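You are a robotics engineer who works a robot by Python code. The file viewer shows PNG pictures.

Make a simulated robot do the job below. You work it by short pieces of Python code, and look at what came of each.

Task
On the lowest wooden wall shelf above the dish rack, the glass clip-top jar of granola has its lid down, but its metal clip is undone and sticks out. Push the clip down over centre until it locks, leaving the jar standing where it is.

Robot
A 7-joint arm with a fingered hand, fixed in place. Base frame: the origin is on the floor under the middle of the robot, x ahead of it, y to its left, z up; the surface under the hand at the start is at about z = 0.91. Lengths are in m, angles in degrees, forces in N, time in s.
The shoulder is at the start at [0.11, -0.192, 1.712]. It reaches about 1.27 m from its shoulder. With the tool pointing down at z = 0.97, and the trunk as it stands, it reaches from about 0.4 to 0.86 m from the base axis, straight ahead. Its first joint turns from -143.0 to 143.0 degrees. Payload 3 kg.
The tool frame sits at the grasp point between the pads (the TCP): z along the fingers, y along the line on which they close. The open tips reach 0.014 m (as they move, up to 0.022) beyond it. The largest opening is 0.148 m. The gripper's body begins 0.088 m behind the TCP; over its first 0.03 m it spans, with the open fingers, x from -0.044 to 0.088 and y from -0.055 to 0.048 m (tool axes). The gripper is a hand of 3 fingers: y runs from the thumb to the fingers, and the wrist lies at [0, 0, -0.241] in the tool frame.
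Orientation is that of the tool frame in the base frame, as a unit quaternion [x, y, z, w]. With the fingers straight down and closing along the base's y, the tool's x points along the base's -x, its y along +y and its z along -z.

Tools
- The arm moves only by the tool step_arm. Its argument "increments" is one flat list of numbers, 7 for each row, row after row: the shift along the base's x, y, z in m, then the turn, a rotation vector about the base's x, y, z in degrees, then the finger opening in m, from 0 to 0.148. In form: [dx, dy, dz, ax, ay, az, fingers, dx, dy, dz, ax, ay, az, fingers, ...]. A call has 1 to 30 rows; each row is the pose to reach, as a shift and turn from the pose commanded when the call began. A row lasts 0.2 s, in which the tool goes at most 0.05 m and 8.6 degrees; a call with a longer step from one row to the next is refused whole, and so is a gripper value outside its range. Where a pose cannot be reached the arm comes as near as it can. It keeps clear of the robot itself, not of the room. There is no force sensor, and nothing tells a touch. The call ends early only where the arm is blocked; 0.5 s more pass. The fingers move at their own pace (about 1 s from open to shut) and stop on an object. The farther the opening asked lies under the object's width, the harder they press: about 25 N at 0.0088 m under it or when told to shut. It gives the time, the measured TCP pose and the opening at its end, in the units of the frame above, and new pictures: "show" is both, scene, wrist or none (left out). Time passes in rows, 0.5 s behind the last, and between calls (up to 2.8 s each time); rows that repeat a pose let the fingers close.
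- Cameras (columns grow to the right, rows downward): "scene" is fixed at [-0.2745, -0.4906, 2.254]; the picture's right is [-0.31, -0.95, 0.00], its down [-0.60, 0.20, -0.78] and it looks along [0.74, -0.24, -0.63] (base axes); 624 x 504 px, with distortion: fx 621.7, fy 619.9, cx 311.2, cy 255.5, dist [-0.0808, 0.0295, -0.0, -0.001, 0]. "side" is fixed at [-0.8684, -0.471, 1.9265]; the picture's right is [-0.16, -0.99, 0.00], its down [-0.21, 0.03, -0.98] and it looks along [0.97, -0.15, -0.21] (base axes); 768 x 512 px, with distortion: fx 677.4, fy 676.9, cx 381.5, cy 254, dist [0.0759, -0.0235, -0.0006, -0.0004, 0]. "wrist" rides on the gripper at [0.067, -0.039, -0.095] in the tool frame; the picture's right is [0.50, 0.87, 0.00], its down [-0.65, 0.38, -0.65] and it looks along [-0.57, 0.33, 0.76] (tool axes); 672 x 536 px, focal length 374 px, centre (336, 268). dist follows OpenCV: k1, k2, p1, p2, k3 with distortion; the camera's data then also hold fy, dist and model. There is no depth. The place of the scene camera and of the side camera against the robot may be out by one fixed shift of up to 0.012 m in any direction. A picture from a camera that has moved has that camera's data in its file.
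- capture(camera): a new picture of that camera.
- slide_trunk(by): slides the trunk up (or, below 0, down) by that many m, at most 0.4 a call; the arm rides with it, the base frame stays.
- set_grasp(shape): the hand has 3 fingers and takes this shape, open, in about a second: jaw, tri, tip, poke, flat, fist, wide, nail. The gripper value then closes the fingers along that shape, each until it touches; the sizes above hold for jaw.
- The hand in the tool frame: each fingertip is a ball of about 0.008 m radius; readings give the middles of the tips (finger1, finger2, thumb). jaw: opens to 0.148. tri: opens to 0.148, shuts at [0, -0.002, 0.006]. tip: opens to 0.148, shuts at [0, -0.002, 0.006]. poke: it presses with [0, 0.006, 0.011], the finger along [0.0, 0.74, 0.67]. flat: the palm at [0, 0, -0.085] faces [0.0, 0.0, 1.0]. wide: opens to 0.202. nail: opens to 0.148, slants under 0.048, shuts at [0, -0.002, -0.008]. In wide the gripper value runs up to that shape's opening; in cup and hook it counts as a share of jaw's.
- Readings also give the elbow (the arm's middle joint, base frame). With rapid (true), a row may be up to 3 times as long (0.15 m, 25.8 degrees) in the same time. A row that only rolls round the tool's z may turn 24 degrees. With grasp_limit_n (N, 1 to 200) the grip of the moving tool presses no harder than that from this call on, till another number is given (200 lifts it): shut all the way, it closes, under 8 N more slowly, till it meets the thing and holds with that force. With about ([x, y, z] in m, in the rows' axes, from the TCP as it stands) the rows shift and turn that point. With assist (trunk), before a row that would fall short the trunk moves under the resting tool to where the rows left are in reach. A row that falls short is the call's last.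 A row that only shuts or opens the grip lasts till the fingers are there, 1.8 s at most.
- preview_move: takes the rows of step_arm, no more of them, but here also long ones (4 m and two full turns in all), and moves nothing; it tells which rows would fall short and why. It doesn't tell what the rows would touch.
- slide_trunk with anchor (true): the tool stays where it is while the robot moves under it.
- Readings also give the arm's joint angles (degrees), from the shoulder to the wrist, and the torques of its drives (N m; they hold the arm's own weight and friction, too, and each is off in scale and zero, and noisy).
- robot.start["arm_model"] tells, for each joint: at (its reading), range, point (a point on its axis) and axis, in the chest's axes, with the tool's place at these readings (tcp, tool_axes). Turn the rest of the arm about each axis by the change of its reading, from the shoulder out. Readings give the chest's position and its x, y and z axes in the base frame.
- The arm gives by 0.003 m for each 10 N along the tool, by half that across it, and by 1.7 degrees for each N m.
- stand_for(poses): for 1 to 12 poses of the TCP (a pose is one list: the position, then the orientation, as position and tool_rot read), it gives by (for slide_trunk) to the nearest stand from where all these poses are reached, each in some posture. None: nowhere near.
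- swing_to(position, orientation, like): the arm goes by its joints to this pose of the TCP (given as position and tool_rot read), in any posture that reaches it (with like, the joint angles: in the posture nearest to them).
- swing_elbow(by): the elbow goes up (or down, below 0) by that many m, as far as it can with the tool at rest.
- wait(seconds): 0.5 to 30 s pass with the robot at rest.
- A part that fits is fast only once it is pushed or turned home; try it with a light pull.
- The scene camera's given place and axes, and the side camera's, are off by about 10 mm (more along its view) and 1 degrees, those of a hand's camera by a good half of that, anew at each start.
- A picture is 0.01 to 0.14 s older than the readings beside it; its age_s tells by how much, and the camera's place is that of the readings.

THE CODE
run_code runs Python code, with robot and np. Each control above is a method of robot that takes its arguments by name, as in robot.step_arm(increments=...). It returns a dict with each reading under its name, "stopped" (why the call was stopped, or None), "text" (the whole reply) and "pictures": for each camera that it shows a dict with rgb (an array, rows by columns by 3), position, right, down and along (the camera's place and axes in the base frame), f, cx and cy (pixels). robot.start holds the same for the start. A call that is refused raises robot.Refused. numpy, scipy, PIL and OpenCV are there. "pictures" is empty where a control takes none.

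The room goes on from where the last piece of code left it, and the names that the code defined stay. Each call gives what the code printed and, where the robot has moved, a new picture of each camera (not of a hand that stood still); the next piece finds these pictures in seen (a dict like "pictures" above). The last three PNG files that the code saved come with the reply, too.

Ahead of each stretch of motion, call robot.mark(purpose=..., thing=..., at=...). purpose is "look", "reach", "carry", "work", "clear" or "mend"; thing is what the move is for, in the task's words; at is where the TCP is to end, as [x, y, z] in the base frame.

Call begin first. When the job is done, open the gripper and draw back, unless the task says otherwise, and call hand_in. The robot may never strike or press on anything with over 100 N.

Request:
begin()

```text
The code runs in /workdir/runs/start0.
time_s: 0.0
position: [0.763, -0.4217, 1.1398]
tool_rot: [0.001, 1.0, 0.001, -0.001]
width: 0.1481
shape: jaw
fingertips: [[0.0707, 0.0408, 0.0063], [-0.0715, 0.0412, 0.006], [0.0004, -0.0826, 0.0059]]
joint angles: [-22.3, 14.4, 36.0, 14.8, 51.9, -39.4, -101.2]
joint torques: [-0.75, 10.96, 11.52, 3.77, -0.08, 0.04, 0.1]
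elbow: [0.5059, -0.3723, 1.392]
trunk travel left (down, up): [-0.829, 0.061]
chest position: [0.0016, -0.0031, 1.627]
chest axes: [[1.0, -0.0002, -0.0018], [0.0002, 1.0, 0.0018], [0.0018, -0.0018, 1.0]]
at 0 s; pictures: scene, wrist, side
```

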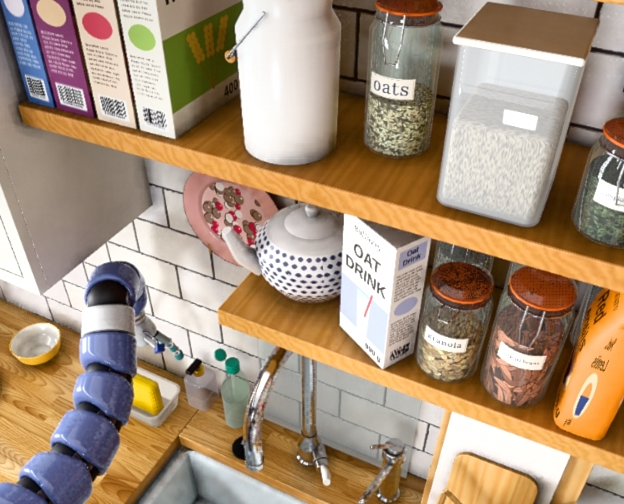

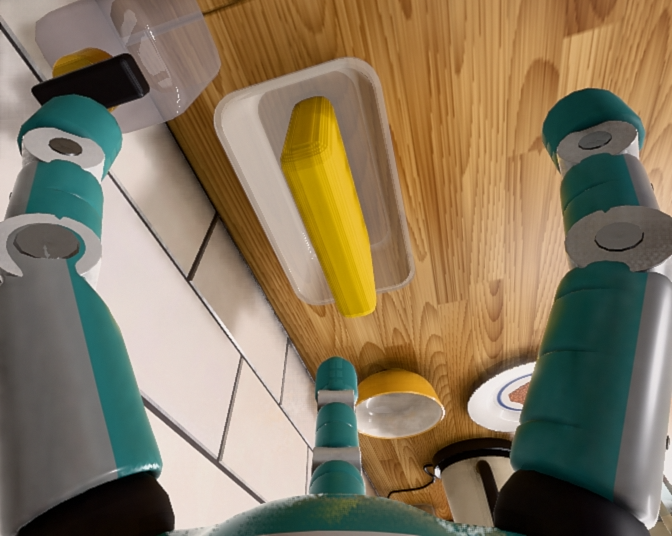

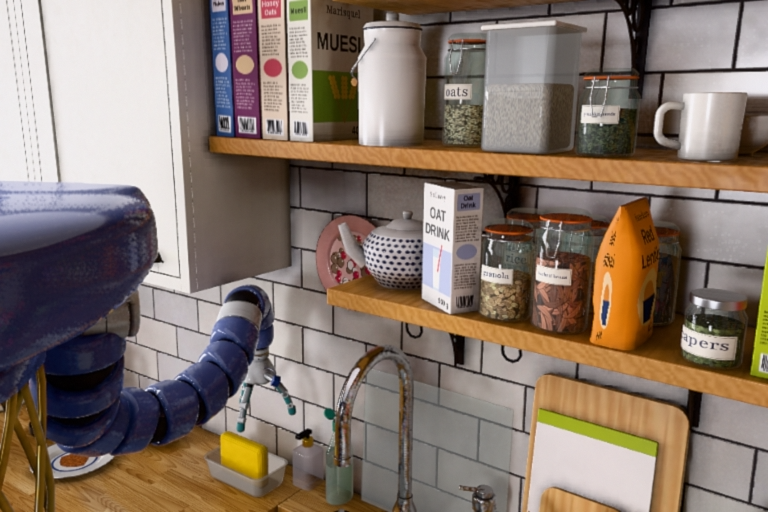

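```python
from PIL import Image
import cv2, json
print({k:(v if k not in('pictures',) else None) for k,v in robot.start.items()})
P=robot.start['pictures']
for k,v in P.items():
    print(k,{a:b for a,b in v.items() if a!='rgb'})
def crop(rgb,box,s,name):
    im=Image.fromarray(np.asarray(rgb).astype(np.uint8)).crop(box)
    im=im.resize((im.width*s,im.height*s),Image.LANCZOS); im.save(name)
crop(P['scene']['rgb'],(400,240,590,420),5,'a.png')
crop(P['side']['rgb'],(460,195,610,345),6,'b.png')
```

```text
{'stopped': None, 'text': 'time_s: 0.0\nposition: [0.763, -0.4217, 1.1398]\ntool_rot: [0.001, 1.0, 0.001, -0.001]\nwidth: 0.1481\nshape: jaw\nfingertips: [[0.0707, 0.0408, 0.0063], [-0.0715, 0.0412, 0.006], [0.0004, -0.0826, 0.0059]]\njoint angles: [-22.3, 14.4, 36.0, 14.8, 51.9, -39.4, -101.2]\njoint torques: [-0.75, 10.96, 11.52, 3.77, -0.08, 0.04, 0.1]\nelbow: [0.5059, -0.3723, 1.392]\ntrunk travel left (down, up): [-0.829, 0.061]\nchest position: [0.0016, -0.0031, 1.627]\nchest axes: [[1.0, -0.0002, -0.0018], [0.0002, 1.0, 0.0018], [0.0018, -0.0018, 1.0]]', 'time_s': 0.0, 'position': [0.763, -0.4217, 1.1398], 'tool_rot': [0.001, 1.0, 0.001, -0.001], 'width': 0.1481, 'shape': 'jaw', 'fingertips': [[0.0707, 0.0408, 0.0063], [-0.0715, 0.0412, 0.006], [0.0004, -0.0826, 0.0059]], 'joint angles': [-22.3, 14.4, 36.0, 14.8, 51.9, -39.4, -101.2], 'joint torques': [-0.75, 10.96, 11.52, 3.77, -0.08, 0.04, 0.1], 'elbow': [0.5059, -0.3723, 1.392], 'trunk travel left (down, up)': [-0.829, 0.061], 'chest position': [0.0016, -0.0031, 1.627], 'chest axes': [[1.0, -0.0002, -0.0018], [0.0002, 1.0, 0.0018], [0.0018, -0.0018, 1.0]], 'pictures': None, 'arm_model': {'at': [-22.3, 14.36, 36.01, 14.82, 51.94, -39.37, -101.19], 'range': [[-141.0, 141.0], [-24.0, 37.0], [-36.0, 36.0], [-17.0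, 37.0], [-164.0, 164.0], [-39.0, 39.0], [-172.0, 172.0]], 'point': [[0.1069, -0.1889, 0.0856], [0.161, -0.1673, -0.1461], [0.2699, -0.1735, -0.251], [0.5048, -0.3674, -0.2351], [0.5736, -0.3809, -0.1974], [0.7583, -0.4175, -0.2419], [0.7585, -0.4177, -0.3019]], 'axis': [[0.0018, -0.0018, -1.0], [1.1382, -2.7757, 0.0071], [-1.3489, -0.5566, -1.3678], [-1.9412, -2.1238, 2.7787], [0.8641, -0.1698, 0.4738], [-0.5819, -2.943, 0.0064], [0.0025, -0.0027, -1.0]], 'slides': [False, False, False, False, False, False, False], 'tcp': [0.7589, -0.4182, -0.4826], 'tool_axes': [[-1.0, 0.0, -0.0025], [0.0, 1.0, -0.0027], [0.0025, -0.0027, -1.0]]}}
scene {'position': array([-0.2745, -0.4906,  2.254 ]), 'right': array([-0.3107, -0.9505,  0.    ]), 'down': array([-0.5992,  0.1958, -0.7763]), 'along': array([ 0.7379, -0.2412, -0.6304]), 'f': 621.7, 'cx': 311.2, 'cy': 255.5, 'fy': 619.9, 'dist': array([-0.0808,  0.0295, -0.    , -0.001 ,  0.    ]), 'model': 'radial', 'age_s': 0.033}
wrist {'position': array([ 0.6955, -0.4598,  1.2341]), 'right': array([-0.4995,  0.8663,  0.002 ]), 'down': array([0.6565, 0.3771, 0.6533]), 'along': array([ 0.5652,  0.3276, -0.7571]), 'f': 373.5, 'cx': 336.0, 'cy': 268.0, 'age_s': 0.018}
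side {'position': array([-0.8684, -0.471 ,  1.9265]), 'right': array([-0.1559, -0.9878,  0.    ]), 'down': array([-0.2106,  0.0332, -0.977 ]), 'along': array([ 0.9651, -0.1523, -0.2132]), 'f': 677.4, 'cx': 381.5, 'cy': 254.0, 'fy': 676.9, 'dist': array([ 0.0759, -0.0235, -0.0006, -0.0004,  0.    ]), 'model': 'radial', 'age_s': 0.042}
at 0 s; pictures: a.png, b.png
```

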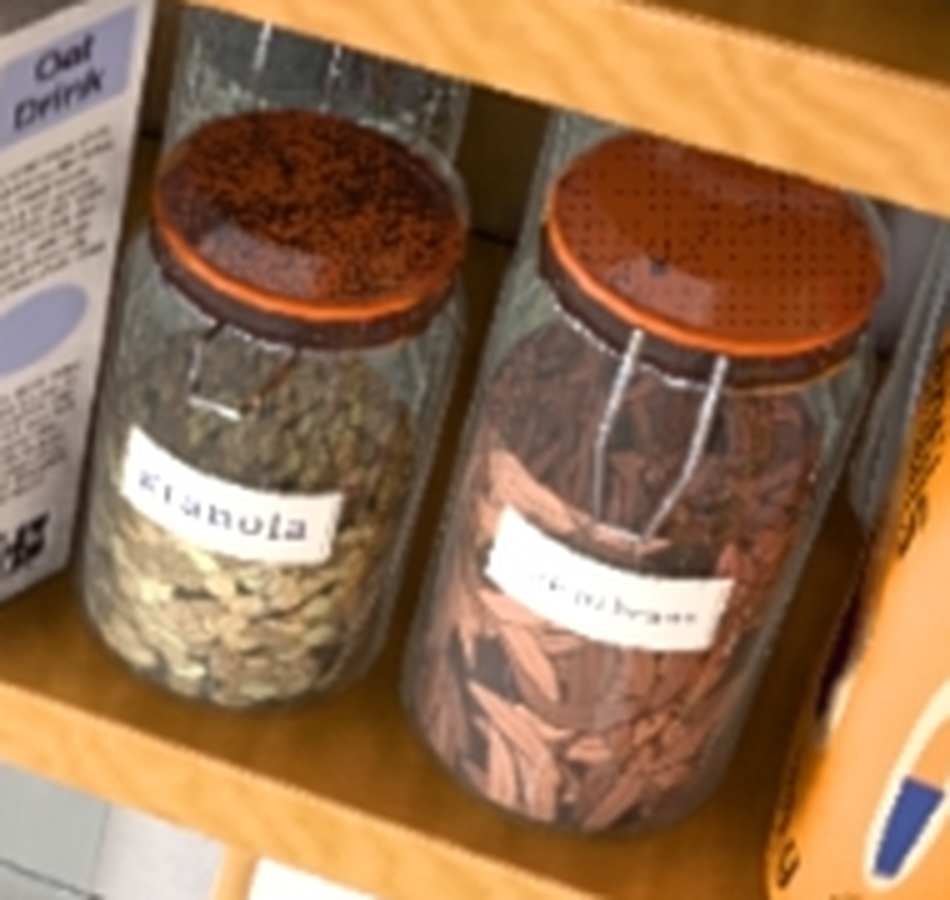

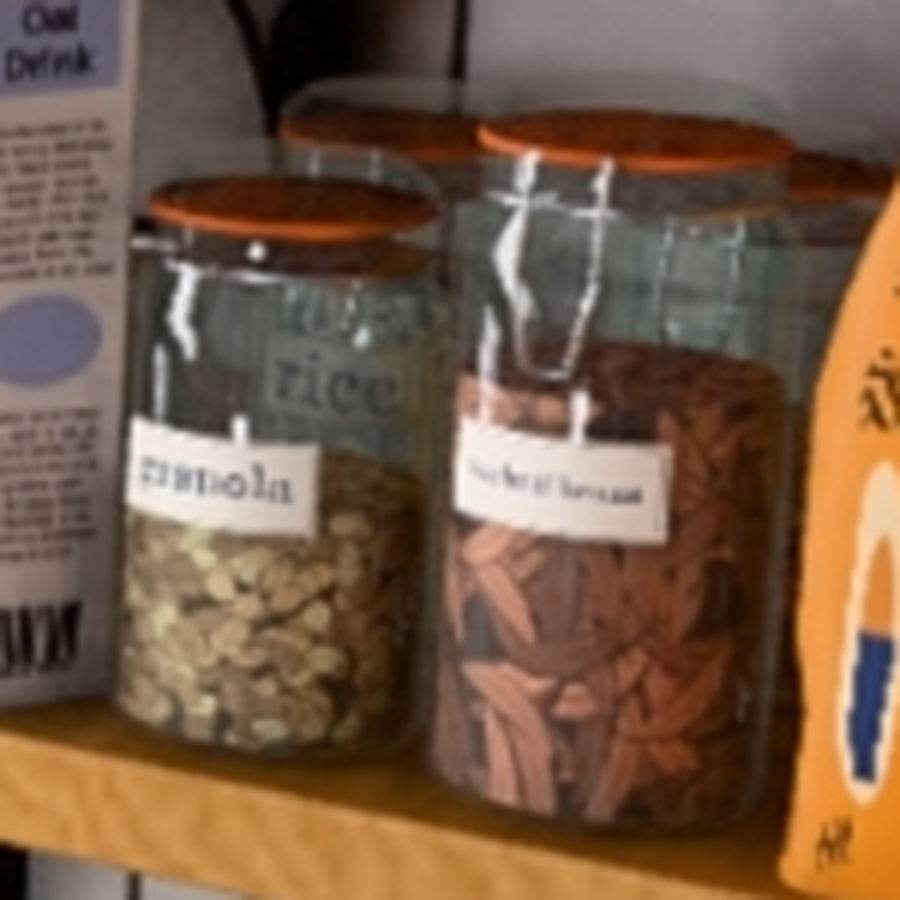

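```python
def avg(cam,n=8):
    ims=[]
    for i in range(n):
        r=robot.capture(camera=cam); p=r['pictures'][cam]; ims.append(p['rgb'].astype(float))
    p=dict(p); p['rgb']=np.mean(ims,0); return p
S=avg('scene'); D=avg('side')
def crop(rgb,box,s,name,grid=None):
    a=np.clip(np.asarray(rgb),0,255).astype(np.uint8)[box[1]:box[3],box[0]:box[2]]
    a=cv2.resize(a,None,fx=s,fy=s,interpolation=cv2.INTER_CUBIC)
    if grid:
        for u in range(-(-box[0]//grid)*grid,box[2],grid):
            x=int((u-box[0]+.5)*s); cv2.line(a,(x,0),(x,10),(0,255,255),1); cv2.putText(a,str(u),(x+2,22),0,.4,(0,255,255),1)
        for v in range(-(-box[1]//grid)*grid,box[3],grid):
            y=int((v-box[1]+.5)*s); cv2.line(a,(0,y),(10,y),(0,255,255),1); cv2.putText(a,str(v),(12,y+4),0,.4,(0,255,255),1)
    Image.fromarray(a).save(name)
crop(S['rgb'],(415,255,505,345),11,'a.png',10)
crop(D['rgb'],(470,210,545,285),13,'b.png',10)
```

```text
at 0 s; pictures: a.png, b.png
```

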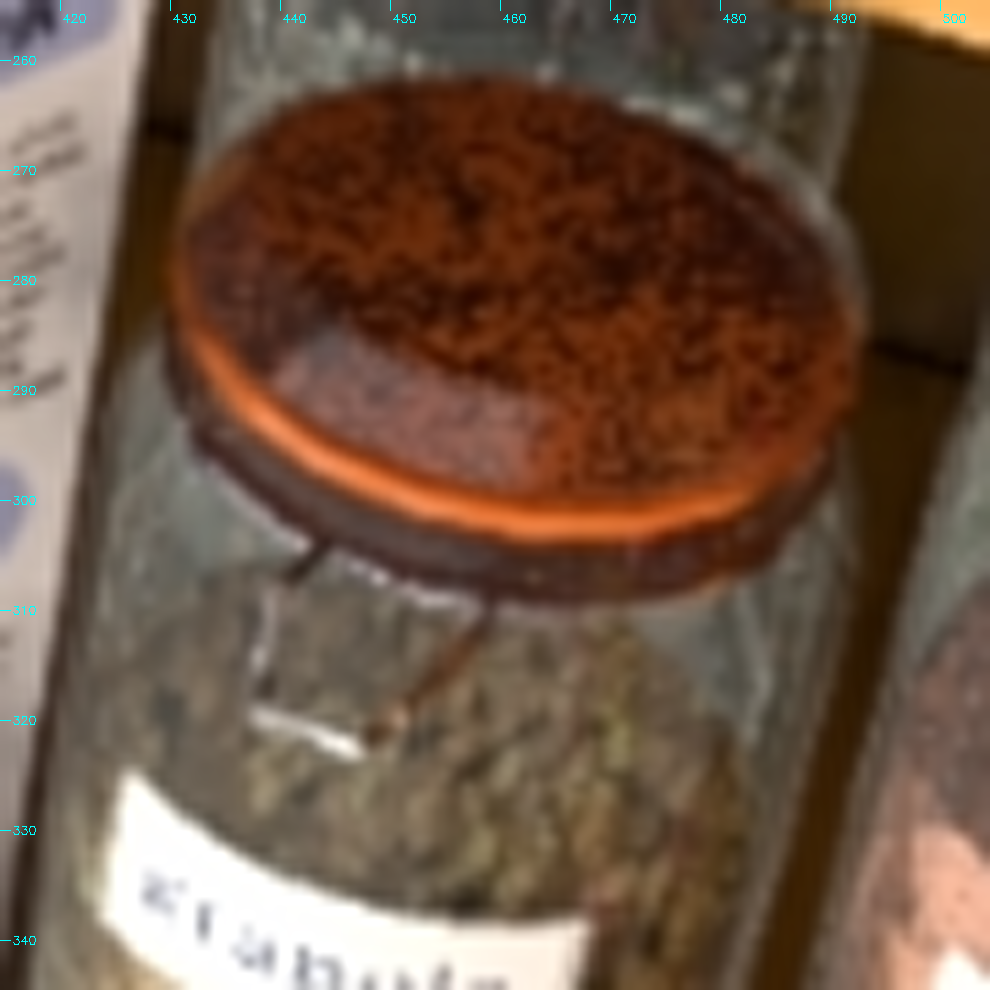

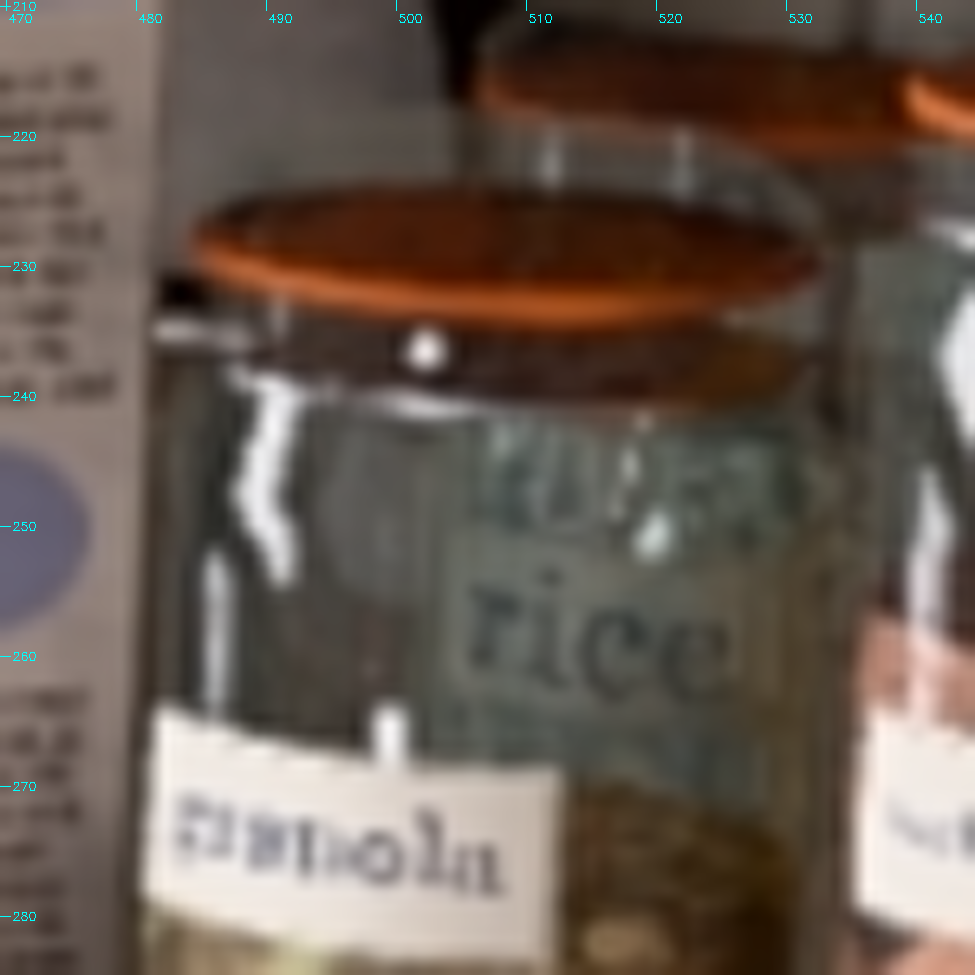

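```python
from scipy.spatial.transform import Rotation as R
def Kd(c):
    K=np.array([[c['f'],0,c['cx']],[0,c.get('fy',c['f']),c['cy']],[0,0,1.]]); d=np.array(c.get('dist',np.zeros(5)),float); return K,d
def ray(c,uv):
    K,d=Kd(c); n=cv2.undistortPoints(np.array([[uv]],float),K,d)[0,0]
    v=n[0]*np.array(c['right'])+n[1]*np.array(c['down'])+np.array(c['along']); return np.array(c['position'],float),v/np.linalg.norm(v)
def proj(c,X):
    K,d=Kd(c); X=np.atleast_2d(X)-np.array(c['position']); M=np.array([c['right'],c['down'],c['along']])
    return cv2.projectPoints((X@M.T).reshape(-1,1,3),np.zeros(3),np.zeros(3),K,d)[0].reshape(-1,2)
def tri(*obs):
    A=np.zeros((3,3));b=np.zeros(3);rs=[ray(c,uv) for c,uv in obs]
    for o,v in rs:
        M=np.eye(3)-np.outer(v,v);A+=M;b+=M@o
    X=np.linalg.solve(A,b); return X,[np.linalg.norm(np.cross(X-o,v)) for o,v in rs]
def onz(c,uv,z):
    o,v=ray(c,uv); return o+v*(z-o[2])/v[2]
np.set_printoptions(precision=4,suppress=True)
pts={'seal centre':((461.3,282.6),(508.3,228.8)),'label TL':((426.2,324.5),(481.5,264)),'label TR':((468,338.3),(512.5,268.7)),
'clip endL':((437.5,319.3),(481.5,234.5)),'clip endR':((447.5,323),(488.5,235.5)),'hingeL':((444.5,303.7),(491,238.5)),'hingeR':((459,309.5),(502.3,240.5)),
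'shelf corner top':((218.5,311),(327.5,289)),'upper shelf corner top':((20,105),(209.5,137.5)),'kid seal':((543,285),(565.5,218.5)),
'oat front bottom':((383,368),(451,314)),'oat left bottom':((341,326),(422,298)),'oat front top':((396,249),(455,189))}
for k,(a,b) in pts.items(): print(k,*tri((S,a),(D,b)))
Rt=R.from_quat(robot.start['tool_rot']); tips=Rt.apply(robot.start['fingertips'])+robot.start['position']
print(tips,proj(S,tips),proj(D,tips))
crop(S['rgb'],(120,300,210,390),10,'a.png',10)
crop(D['rgb'],(220,345,310,445),10,'b.png',10)
```

```text
seal centre [ 0.2383 -0.8658  1.7185] [np.float64(0.0015463935260794101), np.float64(0.0015463935260793956)]
label TL [ 0.2342 -0.8197  1.659 ] [np.float64(0.0005795102417491543), np.float64(0.0005795102417491033)]
label TR [ 0.1941 -0.8611  1.6587] [np.float64(0.0006331449234325361), np.float64(0.0006331449234328232)]
clip endL [ 0.1852 -0.8026  1.7206] [np.float64(0.0004973166358195653), np.float64(0.0004973166358197949)]
clip endR [ 0.1759 -0.8114  1.7204] [np.float64(0.0005572502154744815), np.float64(0.0005572502154745173)]
hingeL [ 0.2197 -0.8312  1.7068] [np.float64(0.0003839803483330101), np.float64(0.00038398034833326525)]
hingeR [ 0.2056 -0.8456  1.7053] [np.float64(0.00037583348482555303), np.float64(0.0003758334848250103)]
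shelf corner top [ 0.4396 -0.5693  1.5697] [np.float64(0.001050214371986996), np.float64(0.0010502143719869515)]
upper shelf corner top [ 0.6618 -0.3395  1.8579] [np.float64(0.0024193304231853604), np.float64(0.002419330423185245)]
kid seal [ 0.1769 -0.9416  1.7447] [np.float64(0.0004874913725885836), np.float64(0.00048749137258860157)]
oat front bottom [ 0.2549 -0.7731  1.5646] [np.float64(0.0004252012798132936), np.float64(0.0004252012798131888)]
oat left bottom [ 0.3495 -0.742   1.5689] [np.float64(0.0006421967603917543), np.float64(0.0006421967603915146)]
oat front top [ 0.2518 -0.7726  1.7876] [np.float64(0.0020753124060839635), np.float64(0.0020753124060837497)]
[[ 0.6924 -0.3807  1.1337]
 [ 0.8346 -0.3806  1.1337]
 [ 0.7624 -0.5043  1.1337]] [[132.2284 392.8973]
 [126.2641 348.5185]
 [181.4969 358.227 ]] [[244.8236 438.2889]
 [246.9763 412.6539]
 [295.224  421.3859]]
at 0 s; pictures: a.png, b.png
```

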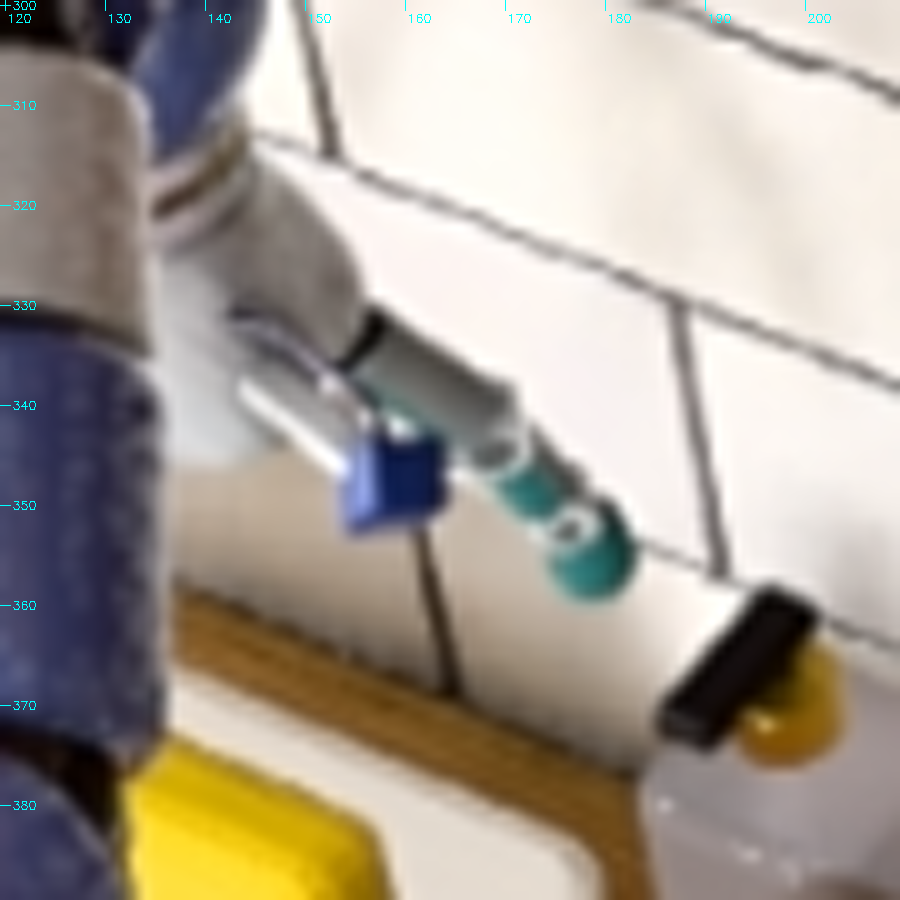

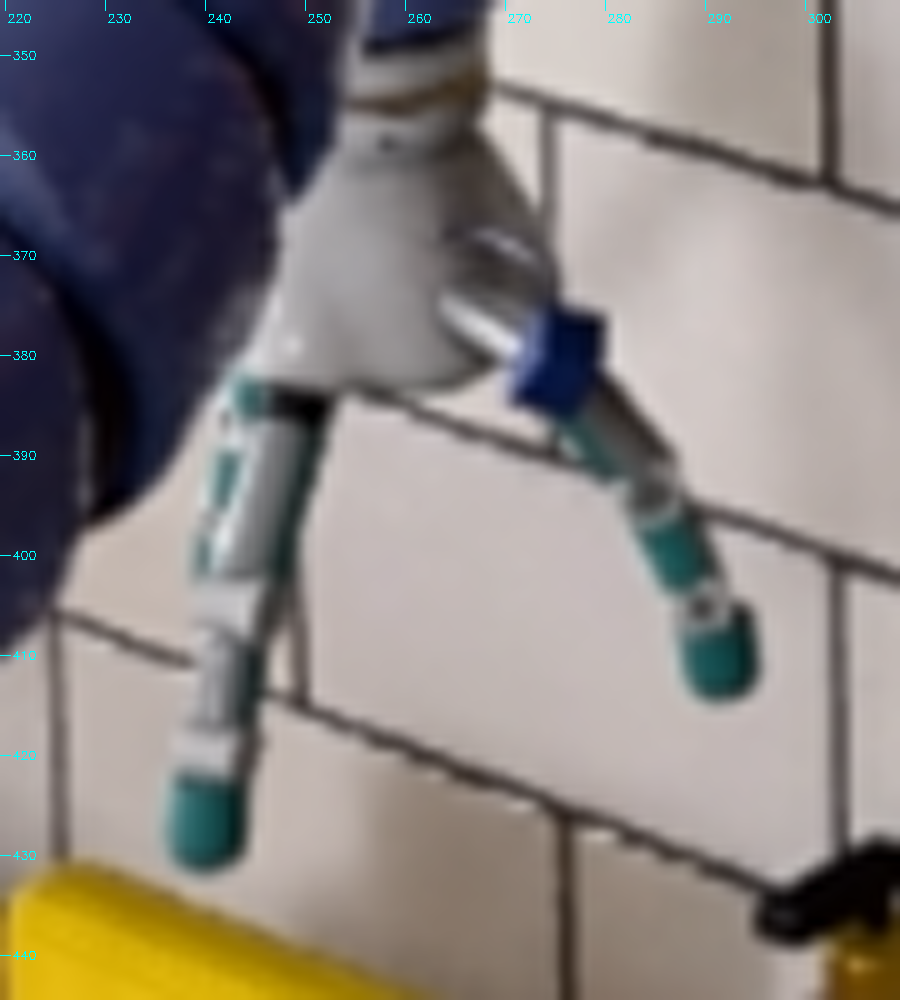

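```python
from scipy.optimize import least_squares
def adj(c,rv,dt=np.zeros(3)):
    c=dict(c); r=R.from_rotvec(rv)
    for k in('right','down','along'): c[k]=r.apply(c[k])
    c['position']=np.array(c['position'])+dt; return c
known=[('S',tips[2],(178.7,355.8)),('D',tips[2],(291.5,411.0)),('D',tips[0],(240.2,428.0))]
def fit(known,pts):
    def res(x):
        cs={'S':adj(S,x[:3],x[3:6]),'D':adj(D,x[6:9],x[9:12])}; r=[]
        for n,X,uv in known: r+=list((proj(cs[n],X)[0]-uv)/0.7)
        for a,b in pts.values():
            X,_=tri((cs['S'],a),(cs['D'],b)); r+=list((proj(cs['S'],X)[0]-a)/1.)+list((proj(cs['D'],X)[0]-b)/1.)
        r+=list(x[:3]/0.01)+list(x[3:6]/0.008)+list(x[6:9]/0.01)+list(x[9:]/0.008); return r
    x=least_squares(res,np.zeros(12)).x; print(np.degrees(x[:3]),x[3:6],np.degrees(x[6:9]),x[9:])
    return adj(S,x[:3],x[3:6]),adj(D,x[6:9],x[9:12])
S2,D2=fit(known,pts)
more={'tap top':((284,350),(388,348)),'tap spout':((254,468),(343,466)),'soap top':((222,355),(329,413)),'cab corner':((41,294),(191,293)),'cab back corner':((152,203),(290,264)),
'shelf corner bottom':((221,323),(328,304)),'oat top left':((344,214),(424,182)),'oat top right':((431,238),(483,188)),'lentil bottom':((556,425),(590,343))}
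for k,(a,b) in {**pts,**more}.items():
    X,e=tri((S2,a),(D2,b)); print(k,X,np.round(e[0],4),'n',round(X[:2]@[-.716,.698],3),'u',round(X[:2]@[-.698,-.716],3))
crop(S['rgb'],(0,0,624,504),2,'a.png',50)
crop(D['rgb'],(0,0,768,512),2,'b.png',50)
```

```text
[ 0.0115  0.1626 -0.1399] [-0.0003 -0.0028 -0.0036] [-0.255   0.7268 -0.184 ] [-0.0013 -0.0011 -0.0026]
seal centre [ 0.2471 -0.8773  1.7012] 0.0007 n -0.789 u 0.456
label TL [ 0.2428 -0.8306  1.6405] 0.0002 n -0.754 u 0.425
label TR [ 0.2009 -0.872   1.6412] 0.0001 n -0.753 u 0.484
clip endL [ 0.1927 -0.8126  1.7038] 0.0001 n -0.705 u 0.447
clip endR [ 0.183  -0.8215  1.7038] 0.0001 n -0.704 u 0.46
hingeL [ 0.228  -0.8421  1.6893] 0.0011 n -0.751 u 0.444
hingeR [ 0.2133 -0.8565  1.6882] 0.0003 n -0.751 u 0.464
shelf corner top [ 0.458  -0.5771  1.544 ] 0.0 n -0.731 u 0.094
upper shelf corner top [ 0.7032 -0.3401  1.8333] 0.0002 n -0.741 u -0.247
kid seal [ 0.183  -0.9531  1.7294] 0.0007 n -0.796 u 0.555
oat front bottom [ 0.2638 -0.7836  1.5438] 0.0006 n -0.736 u 0.377
oat left bottom [ 0.3624 -0.7529  1.5461] 0.0004 n -0.785 u 0.286
oat front top [ 0.2628 -0.7829  1.7704] 0.0013 n -0.735 u 0.377
tap top [ 0.4631 -0.6948  1.4074] 0.0092 n -0.816 u 0.174
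tap spout [ 0.3789 -0.5968  1.1923] 0.0019 n -0.688 u 0.163
soap top [ 0.7296 -0.6009  1.1379] 0.0017 n -0.942 u -0.079
cab corner [ 0.6569 -0.2848  1.4902] 0.001 n -0.669 u -0.255
cab back corner [ 0.8806 -0.5132  1.4953] 0.0005 n -0.989 u -0.247
shelf corner bottom [ 0.4634 -0.5787  1.5104] 0.0005 n -0.736 u 0.091
oat top left [ 0.3505 -0.7473  1.7724] 0.0017 n -0.773 u 0.29
oat top right [ 0.2697 -0.8349  1.7703] 0.0014 n -0.776 u 0.41
lentil bottom [ 0.0946 -0.9679  1.5424] 0.0005 n -0.743 u 0.627
at 0 s; pictures: a.png, b.png
```

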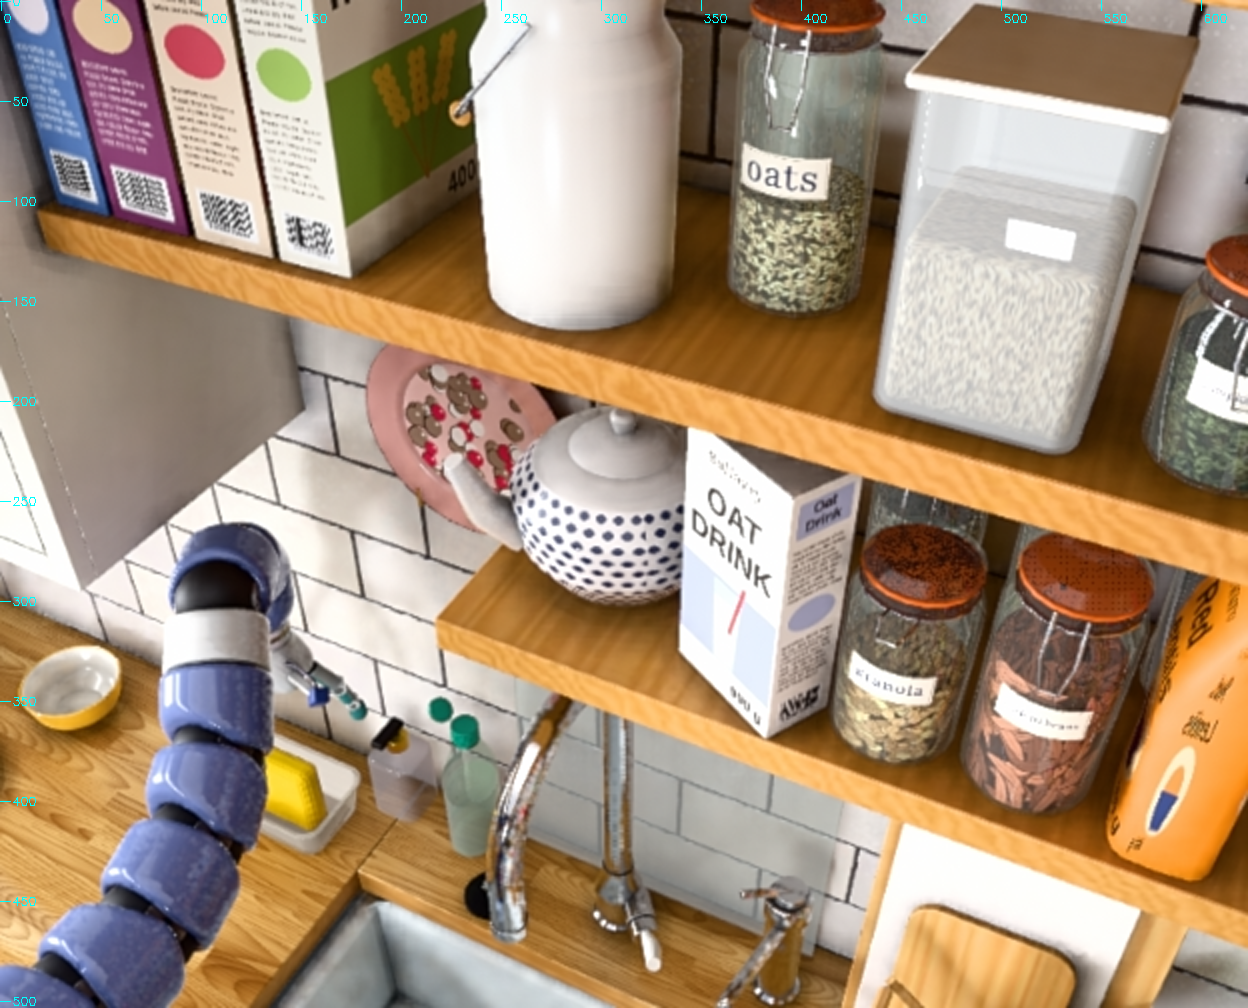

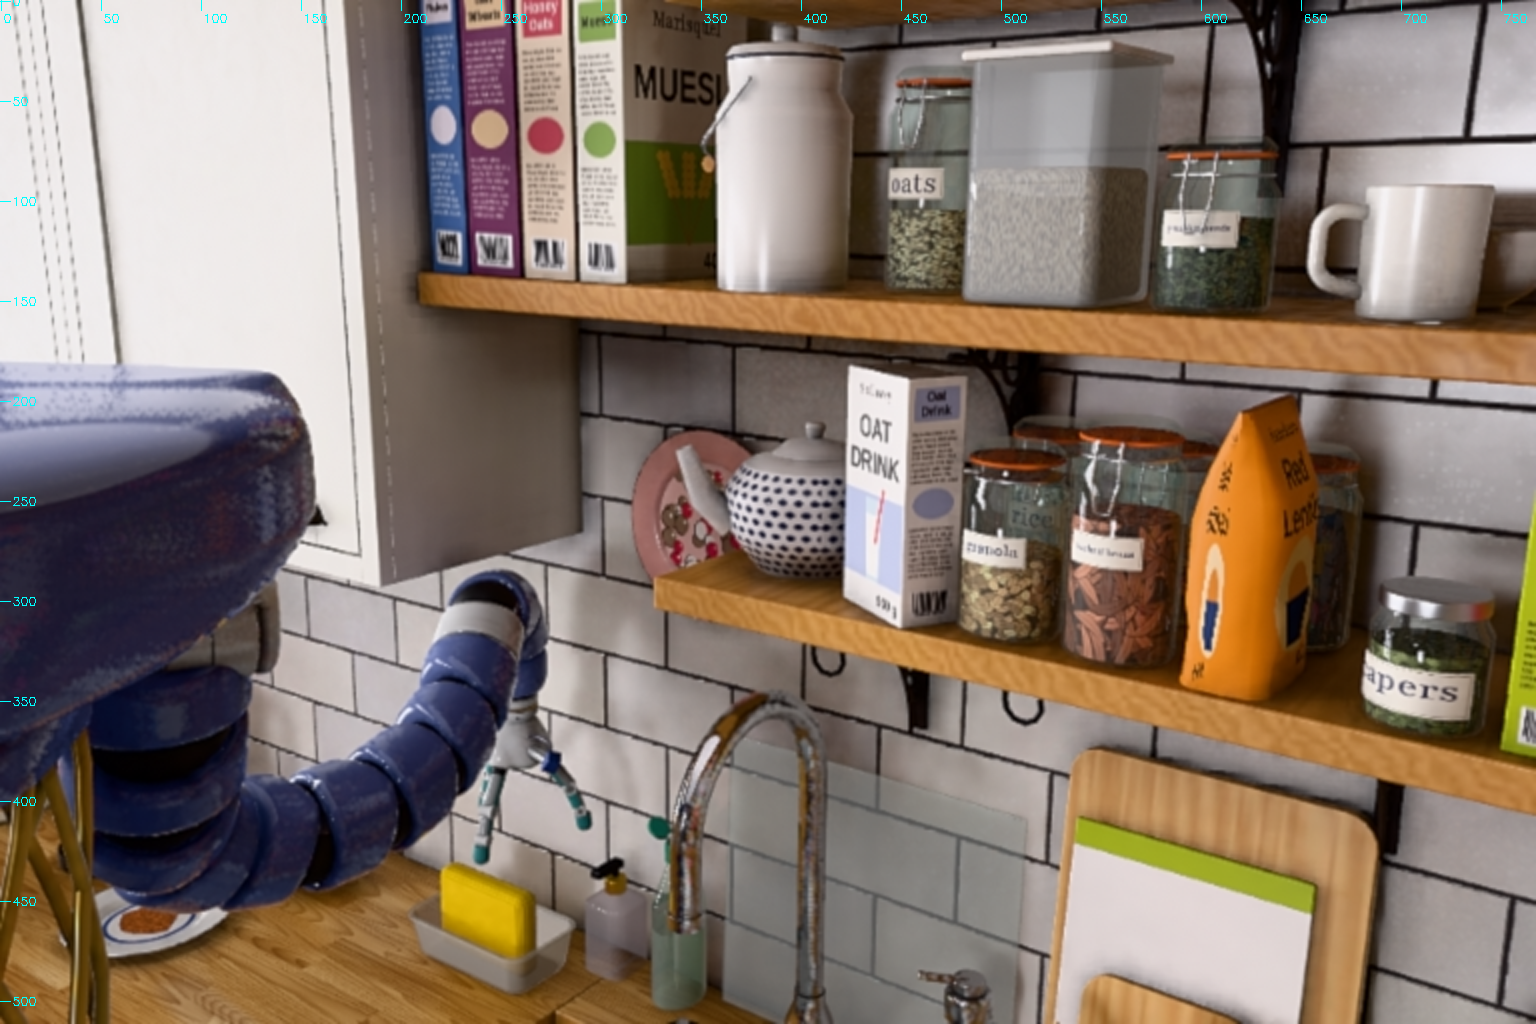

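```python
am=robot.start['arm_model']; q0=np.array(am['at']); AX=np.array(am['axis']); PT=np.array(am['point']); RG=np.array(am['range'])
chest=np.array(robot.start['chest position']); CA=np.array(robot.start['chest axes']).T
def fk(q,dz=0):
    Rm=np.eye(3); t=np.zeros(3); ps=[]
    for i in range(7):
        ps.append(Rm@PT[i]+t)
        r=R.from_rotvec(AX[i]*np.radians(q[i]-q0[i])).as_matrix()
        t=t+Rm@(PT[i]-r@PT[i]); Rm=Rm@r
    p=Rm@np.array(am['tcp'])+t; ps.append(p)
    ps=np.array(ps)@CA.T+chest+[0,0,dz]
    return ps[-1],CA@Rm@np.array(am['tool_axes']).T,ps
print(fk(q0))
N=np.array([-.712,.702,0]);N/=np.linalg.norm(N); Z=np.array([0,0,1.]); U=np.cross(Z,N)
def ori(pitch,yaw=0,roll=0):
    # tool z toward wall, pitched down; y down at roll 0
    z=-N*np.cos(np.radians(pitch))-Z*np.sin(np.radians(pitch)); x=U; y=np.cross(z,x)
    return R.from_rotvec(Z*np.radians(yaw))*R.from_matrix(np.c_[x,y,z])*R.from_euler('z',roll,degrees=True)
def ik(p,r,qs,dz=0,w=0.0005):
    def res(q):
        a,b,_=fk(q,dz); return np.r_[(a-p)*10,(R.from_matrix(b)*r.inv()).as_rotvec()*2,w*np.radians(q-qs)*np.linalg.norm(AX,axis=1)]
    s=least_squares(res,np.clip(qs,RG[:,0]+.01,RG[:,1]-.01),bounds=(RG[:,0],RG[:,1])); return s.x,np.linalg.norm(s.fun[:3])/10,np.degrees(np.linalg.norm(s.fun[3:6])/2)
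Hc=np.array([0.2206,-0.8493,1.6888])
pA=Hc+N*0.045+Z*0.04; pB=Hc+N*0.012-Z*0.042
rng=np.random.default_rng(0)
for pitch in(-20,0,20,40):
  for yaw in (0,-20):
    for roll in(0,180):
        r=ori(pitch,yaw,roll)
        sf=robot.stand_for(poses=[list(p)+list(r.as_quat()) for p in(pA,pB)])
        qs=q0.copy(); qs[0]=-80
        q,e,ea=ik(pA,r,qs)
        print(pitch,yaw,roll,sf['text'].replace('\n',' ')[:120],np.round(q),round(e,4),round(ea,1))
```

```text
(array([ 0.7595, -0.4206,  1.1423]), array([[-1.    ,  0.0002,  0.0007],
       [ 0.0002,  1.    , -0.0009],
       [-0.0007, -0.0009, -1.    ]]), array([[ 0.1086, -0.1922,  1.7121],
       [ 0.1623, -0.1702,  1.4803],
       [ 0.271 , -0.1762,  1.3752],
       [ 0.5059, -0.3702,  1.3903],
       [ 0.5748, -0.3838,  1.4279],
       [ 0.7594, -0.4203,  1.383 ],
       [ 0.7595, -0.4204,  1.323 ],
       [ 0.7595, -0.4206,  1.1423]]))
-20 0 0 by: 0.0 [  82.   23.   36.   33.   79.  -16. -139.] 0.0 0.0
-20 0 180 by: 0.0 [  -7.  -24.   36.  -17. -104.  -19.  -39.] 0.0713 18.1
-20 -20 0 by: -0.1 [  30.   37.   36.   -3.  -70.   24. -125.] 0.0848 28.4
-20 -20 180 by: -0.1 [  59.   16.   36.   25. -132.   11. -157.] 0.0 0.0
0 0 0 by: 0.0 [  79.   26.   36.   28.  103.  -25. -166.] 0.0 0.0
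0 0 180 by: 0.0 [  59.   21.   31.   24. -110.   21. -172.] 0.0151 6.9
0 -20 0 by: -0.1 [  75.   28.   36.   35.   81.  -31. -133.] 0.0 0.0
0 -20 180 by: -0.1 [  52.   21.   36.   23. -124.   22. -171.] 0.0 0.0
20 0 0 by: 0.0 [  75.   30.   31.   24.   96.  -36. -172.] 0.0 0.0
20 0 180 by: 0.0 [  71.   27.   12.   23. -131.   33. -172.] 0.027 12.7
20 -20 0 by: 0.0 [  65.   31.   36.   29.   84.  -39. -152.] 0.0 0.0
20 -20 180 by: 0.0 [  46.   24.   36.   21. -127.   28. -172.] 0.0194 8.5
40 0 0 by: None [ 135.   35.  -20.   19.   50.  -39. -172.] 0.01 7.6
40 0 180 by: None [ 104.   37.   10.   37.  112.  -39. -172.] 0.225 109.5
40 -20 0 by: None [  66.   30.   36.   27.   89.  -39. -158.] 0.019 15.9
40 -20 180 by: None [ 104.   37.   11.   37.  114.  -39. -172.] 0.222 100.1
at 0 s; pictures: scene, wrist, side
```

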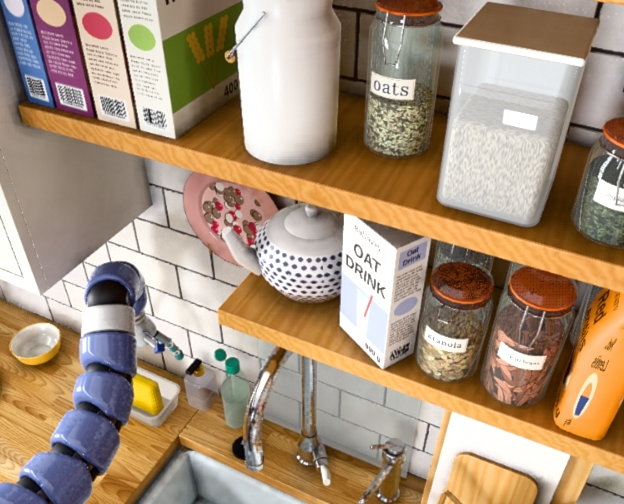

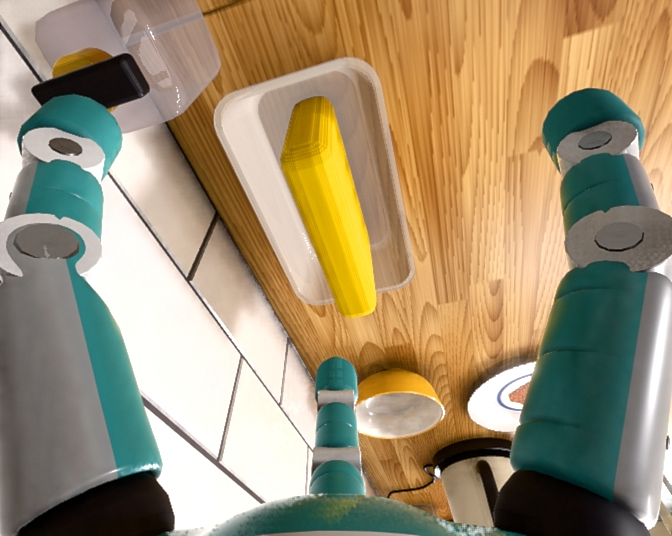

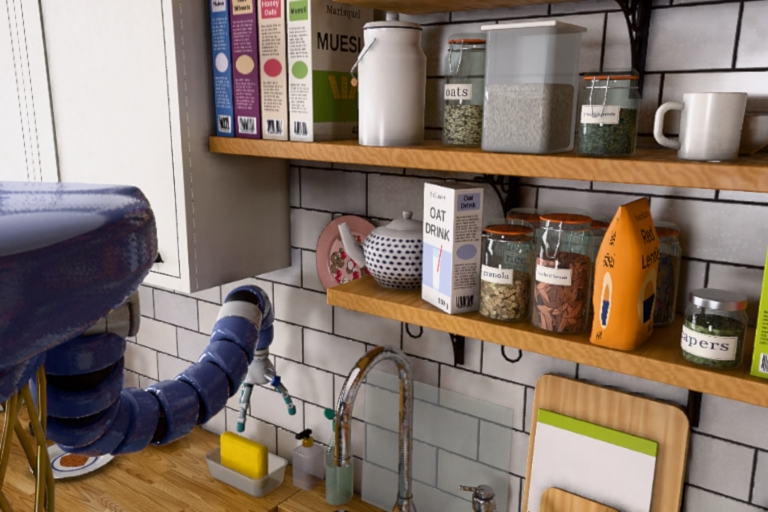

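```python
def unz(X): X=np.asarray(X); return np.stack([X@U,X@N,X@Z],-1)
def xyz(u,n,z): return u*U+n*N+z*Z
for k in ['cab corner','cab back corner','tap spout','shelf corner top','upper shelf corner top','lentil bottom','oat front bottom','seal centre','clip endL','clip endR']:
    a,b={**pts,**more}[k]; print(k,unz(tri((S2,a),(D2,b))[0]))
print('start',unz(fk(q0)[2]))
def draw(c,ps,name,s=1):
    im=np.clip(c['rgb'],0,255).astype(np.uint8).copy(); uv=proj(c,ps).astype(int)
    for a,b in zip(uv[:-1],uv[1:]): cv2.line(im,tuple(map(int,a)),tuple(map(int,b)),(255,0,0),1); cv2.circle(im,tuple(map(int,b)),3,(0,255,0),-1)
    Image.fromarray(im).save(name)
draw(D2,fk(q0)[2],'a.png'); draw(S2,fk(q0)[2][2:],'b.png')
for pitch in (0,10):
  for yaw in (0,-10,-20):
    for roll in (0,20,-20):
        r=ori(pitch,yaw,roll); qs=np.array([70,25,25,25,80,-25,-130.])
        out=[]
        for p in (pA+N*.07,pA,pB):
            q,e,ea=ik(p,r,qs,w=0.002); out.append((np.round(q).astype(int).tolist(),round(e,3),round(ea,1)))
        print(pitch,yaw,roll,out)
```

```text
cab corner [-0.2584 -0.6677  1.4902]
cab back corner [-0.2528 -0.9874  1.4953]
tap spout [ 0.159  -0.6888  1.1923]
shelf corner top [ 0.0894 -0.7314  1.544 ]
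upper shelf corner top [-0.2515 -0.7395  1.8333]
lentil bottom [ 0.6228 -0.7469  1.5424]
oat front bottom [ 0.3728 -0.738   1.5438]
seal centre [ 0.4512 -0.7918  1.7012]
clip endL [ 0.4433 -0.7078  1.7038]
clip endR [ 0.4565 -0.7071  1.7038]
start [[ 0.0606 -0.2123  1.7121]
 [ 0.0072 -0.235   1.4803]
 [-0.0648 -0.3167  1.3752]
 [-0.0916 -0.6201  1.3903]
 [-0.1303 -0.6787  1.4279]
 [-0.2338 -0.8358  1.383 ]
 [-0.2338 -0.836   1.323 ]
 [-0.2338 -0.8362  1.1423]]
0 0 0 [([98, 28, 26, 30, 101, -26, -155], np.float64(0.0), np.float64(0.0)), ([89, 27, 26, 30, 93, -27, -158], np.float64(0.0), np.float64(0.0)), ([87, 23, 27, 32, 88, -24, -155], np.float64(0.0), np.float64(0.0))]
0 0 20 [([97, 28, 28, 30, 103, -26, -136], np.float64(0.0), np.float64(0.0)), ([87, 27, 28, 29, 94, -27, -139], np.float64(0.0), np.float64(0.0)), ([86, 23, 29, 32, 89, -24, -136], np.float64(0.0), np.float64(0.0))]
0 0 -20 [([103, 28, 21, 31, 96, -27, -172], np.float64(0.0), np.float64(0.0)), ([97, 27, 16, 31, 82, -29, -172], np.float64(0.002), np.float64(1.3)), ([90, 23, 22, 33, 82, -26, -172], np.float64(0.001), np.float64(0.8))]
0 -10 0 [([93, 29, 31, 34, 96, -27, -138], np.float64(0.0), np.float64(0.0)), ([82, 28, 31, 32, 86, -28, -143], np.float64(0.0), np.float64(0.0)), ([81, 24, 32, 35, 79, -26, -137], np.float64(0.0), np.float64(0.0))]
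0 -10 20 [([90, 29, 34, 33, 98, -26, -120], np.float64(0.0), np.float64(0.0)), ([81, 27, 33, 32, 88, -28, -124], np.float64(0.0), np.float64(0.0)), ([81, 24, 32, 35, 79, -26, -117], np.float64(0.0), np.float64(0.0))]
0 -10 -20 [([94, 29, 29, 34, 94, -27, -157], np.float64(0.0), np.float64(0.0)), ([83, 28, 30, 33, 85, -29, -163], np.float64(0.0), np.float64(0.0)), ([81, 24, 32, 35, 79, -26, -157], np.float64(0.0), np.float64(0.0))]
0 -20 0 [([86, 30, 35, 36, 92, -30, -126], np.float64(0.0), np.float64(0.0)), ([75, 28, 35, 35, 80, -31, -133], np.float64(0.0), np.float64(0.0)), ([75, 24, 36, 37, 73, -29, -126], np.float64(0.002), np.float64(0.7))]
0 -20 20 [([85, 30, 36, 36, 92, -29, -106], np.float64(0.0), np.float64(0.0)), ([75, 28, 36, 35, 81, -31, -113], np.float64(0.0), np.float64(0.0)), ([75, 24, 36, 37, 73, -29, -106], np.float64(0.002), np.float64(0.7))]
0 -20 -20 [([88, 30, 34, 36, 91, -30, -145], np.float64(0.0), np.float64(0.0)), ([76, 28, 34, 35, 80, -31, -153], np.float64(0.0), np.float64(0.0)), ([75, 24, 36, 37, 73, -29, -146], np.float64(0.002), np.float64(0.7))]
10 0 0 [([96, 29, 25, 28, 103, -31, -160], np.float64(0.0), np.float64(0.0)), ([86, 28, 25, 28, 94, -32, -163], np.float64(0.0), np.float64(0.0)), ([85, 25, 27, 30, 92, -29, -161], np.float64(0.0), np.float64(0.0))]
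10 0 20 [([94, 29, 27, 28, 105, -31, -141], np.float64(0.0), np.float64(0.0)), ([85, 28, 27, 27, 95, -32, -144], np.float64(0.0), np.float64(0.0)), ([84, 25, 28, 30, 93, -29, -142], np.float64(0.0), np.float64(0.0))]
10 0 -20 [([110, 29, 10, 30, 89, -33, -172], np.float64(0.003), np.float64(1.5)), ([98, 28, 13, 30, 81, -34, -172], np.float64(0.007), np.float64(3.6)), ([92, 25, 19, 32, 82, -31, -172], np.float64(0.005), np.float64(2.9))]
10 -10 0 [([91, 30, 30, 31, 100, -32, -147], np.float64(0.0), np.float64(0.0)), ([81, 29, 30, 30, 89, -33, -151], np.float64(0.0), np.float64(0.0)), ([79, 25, 32, 32, 87, -30, -146], np.float64(0.0), np.float64(0.0))]
10 -10 20 [([88, 30, 32, 30, 101, -31, -128], np.float64(0.0), np.float64(0.0)), ([79, 29, 31, 30, 90, -33, -132], np.float64(0.0), np.float64(0.0)), ([78, 25, 33, 32, 88, -29, -126], np.float64(0.0), np.float64(0.0))]
10 -10 -20 [([92, 30, 28, 31, 98, -32, -166], np.float64(0.0), np.float64(0.0)), ([82, 29, 28, 30, 88, -33, -170], np.float64(0.0), np.float64(0.0)), ([80, 25, 31, 33, 86, -30, -166], np.float64(0.0), np.float64(0.0))]
10 -20 0 [([84, 31, 33, 33, 96, -34, -136], np.float64(0.0), np.float64(0.0)), ([73, 29, 33, 32, 84, -35, -142], np.float64(0.0), np.float64(0.0)), ([73, 26, 36, 35, 81, -32, -134], np.float64(0.0), np.float64(0.0))]
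10 -20 20 [([82, 31, 36, 33, 97, -34, -118], np.float64(0.0), np.float64(0.0)), ([72, 29, 35, 32, 85, -35, -123], np.float64(0.0), np.float64(0.0)), ([72, 26, 36, 35, 81, -32, -114], np.float64(0.0), np.float64(0.0))]
10 -20 -20 [([86, 31, 31, 33, 95, -34, -155], np.float64(0.0), np.float64(0.0)), ([75, 29, 32, 32, 83, -35, -161], np.float64(0.0), np.float64(0.0)), ([73, 26, 35, 35, 81, -32, -154], np.float64(0.0), np.float64(0.0))]
at 0 s; pictures: a.png, b.png
```

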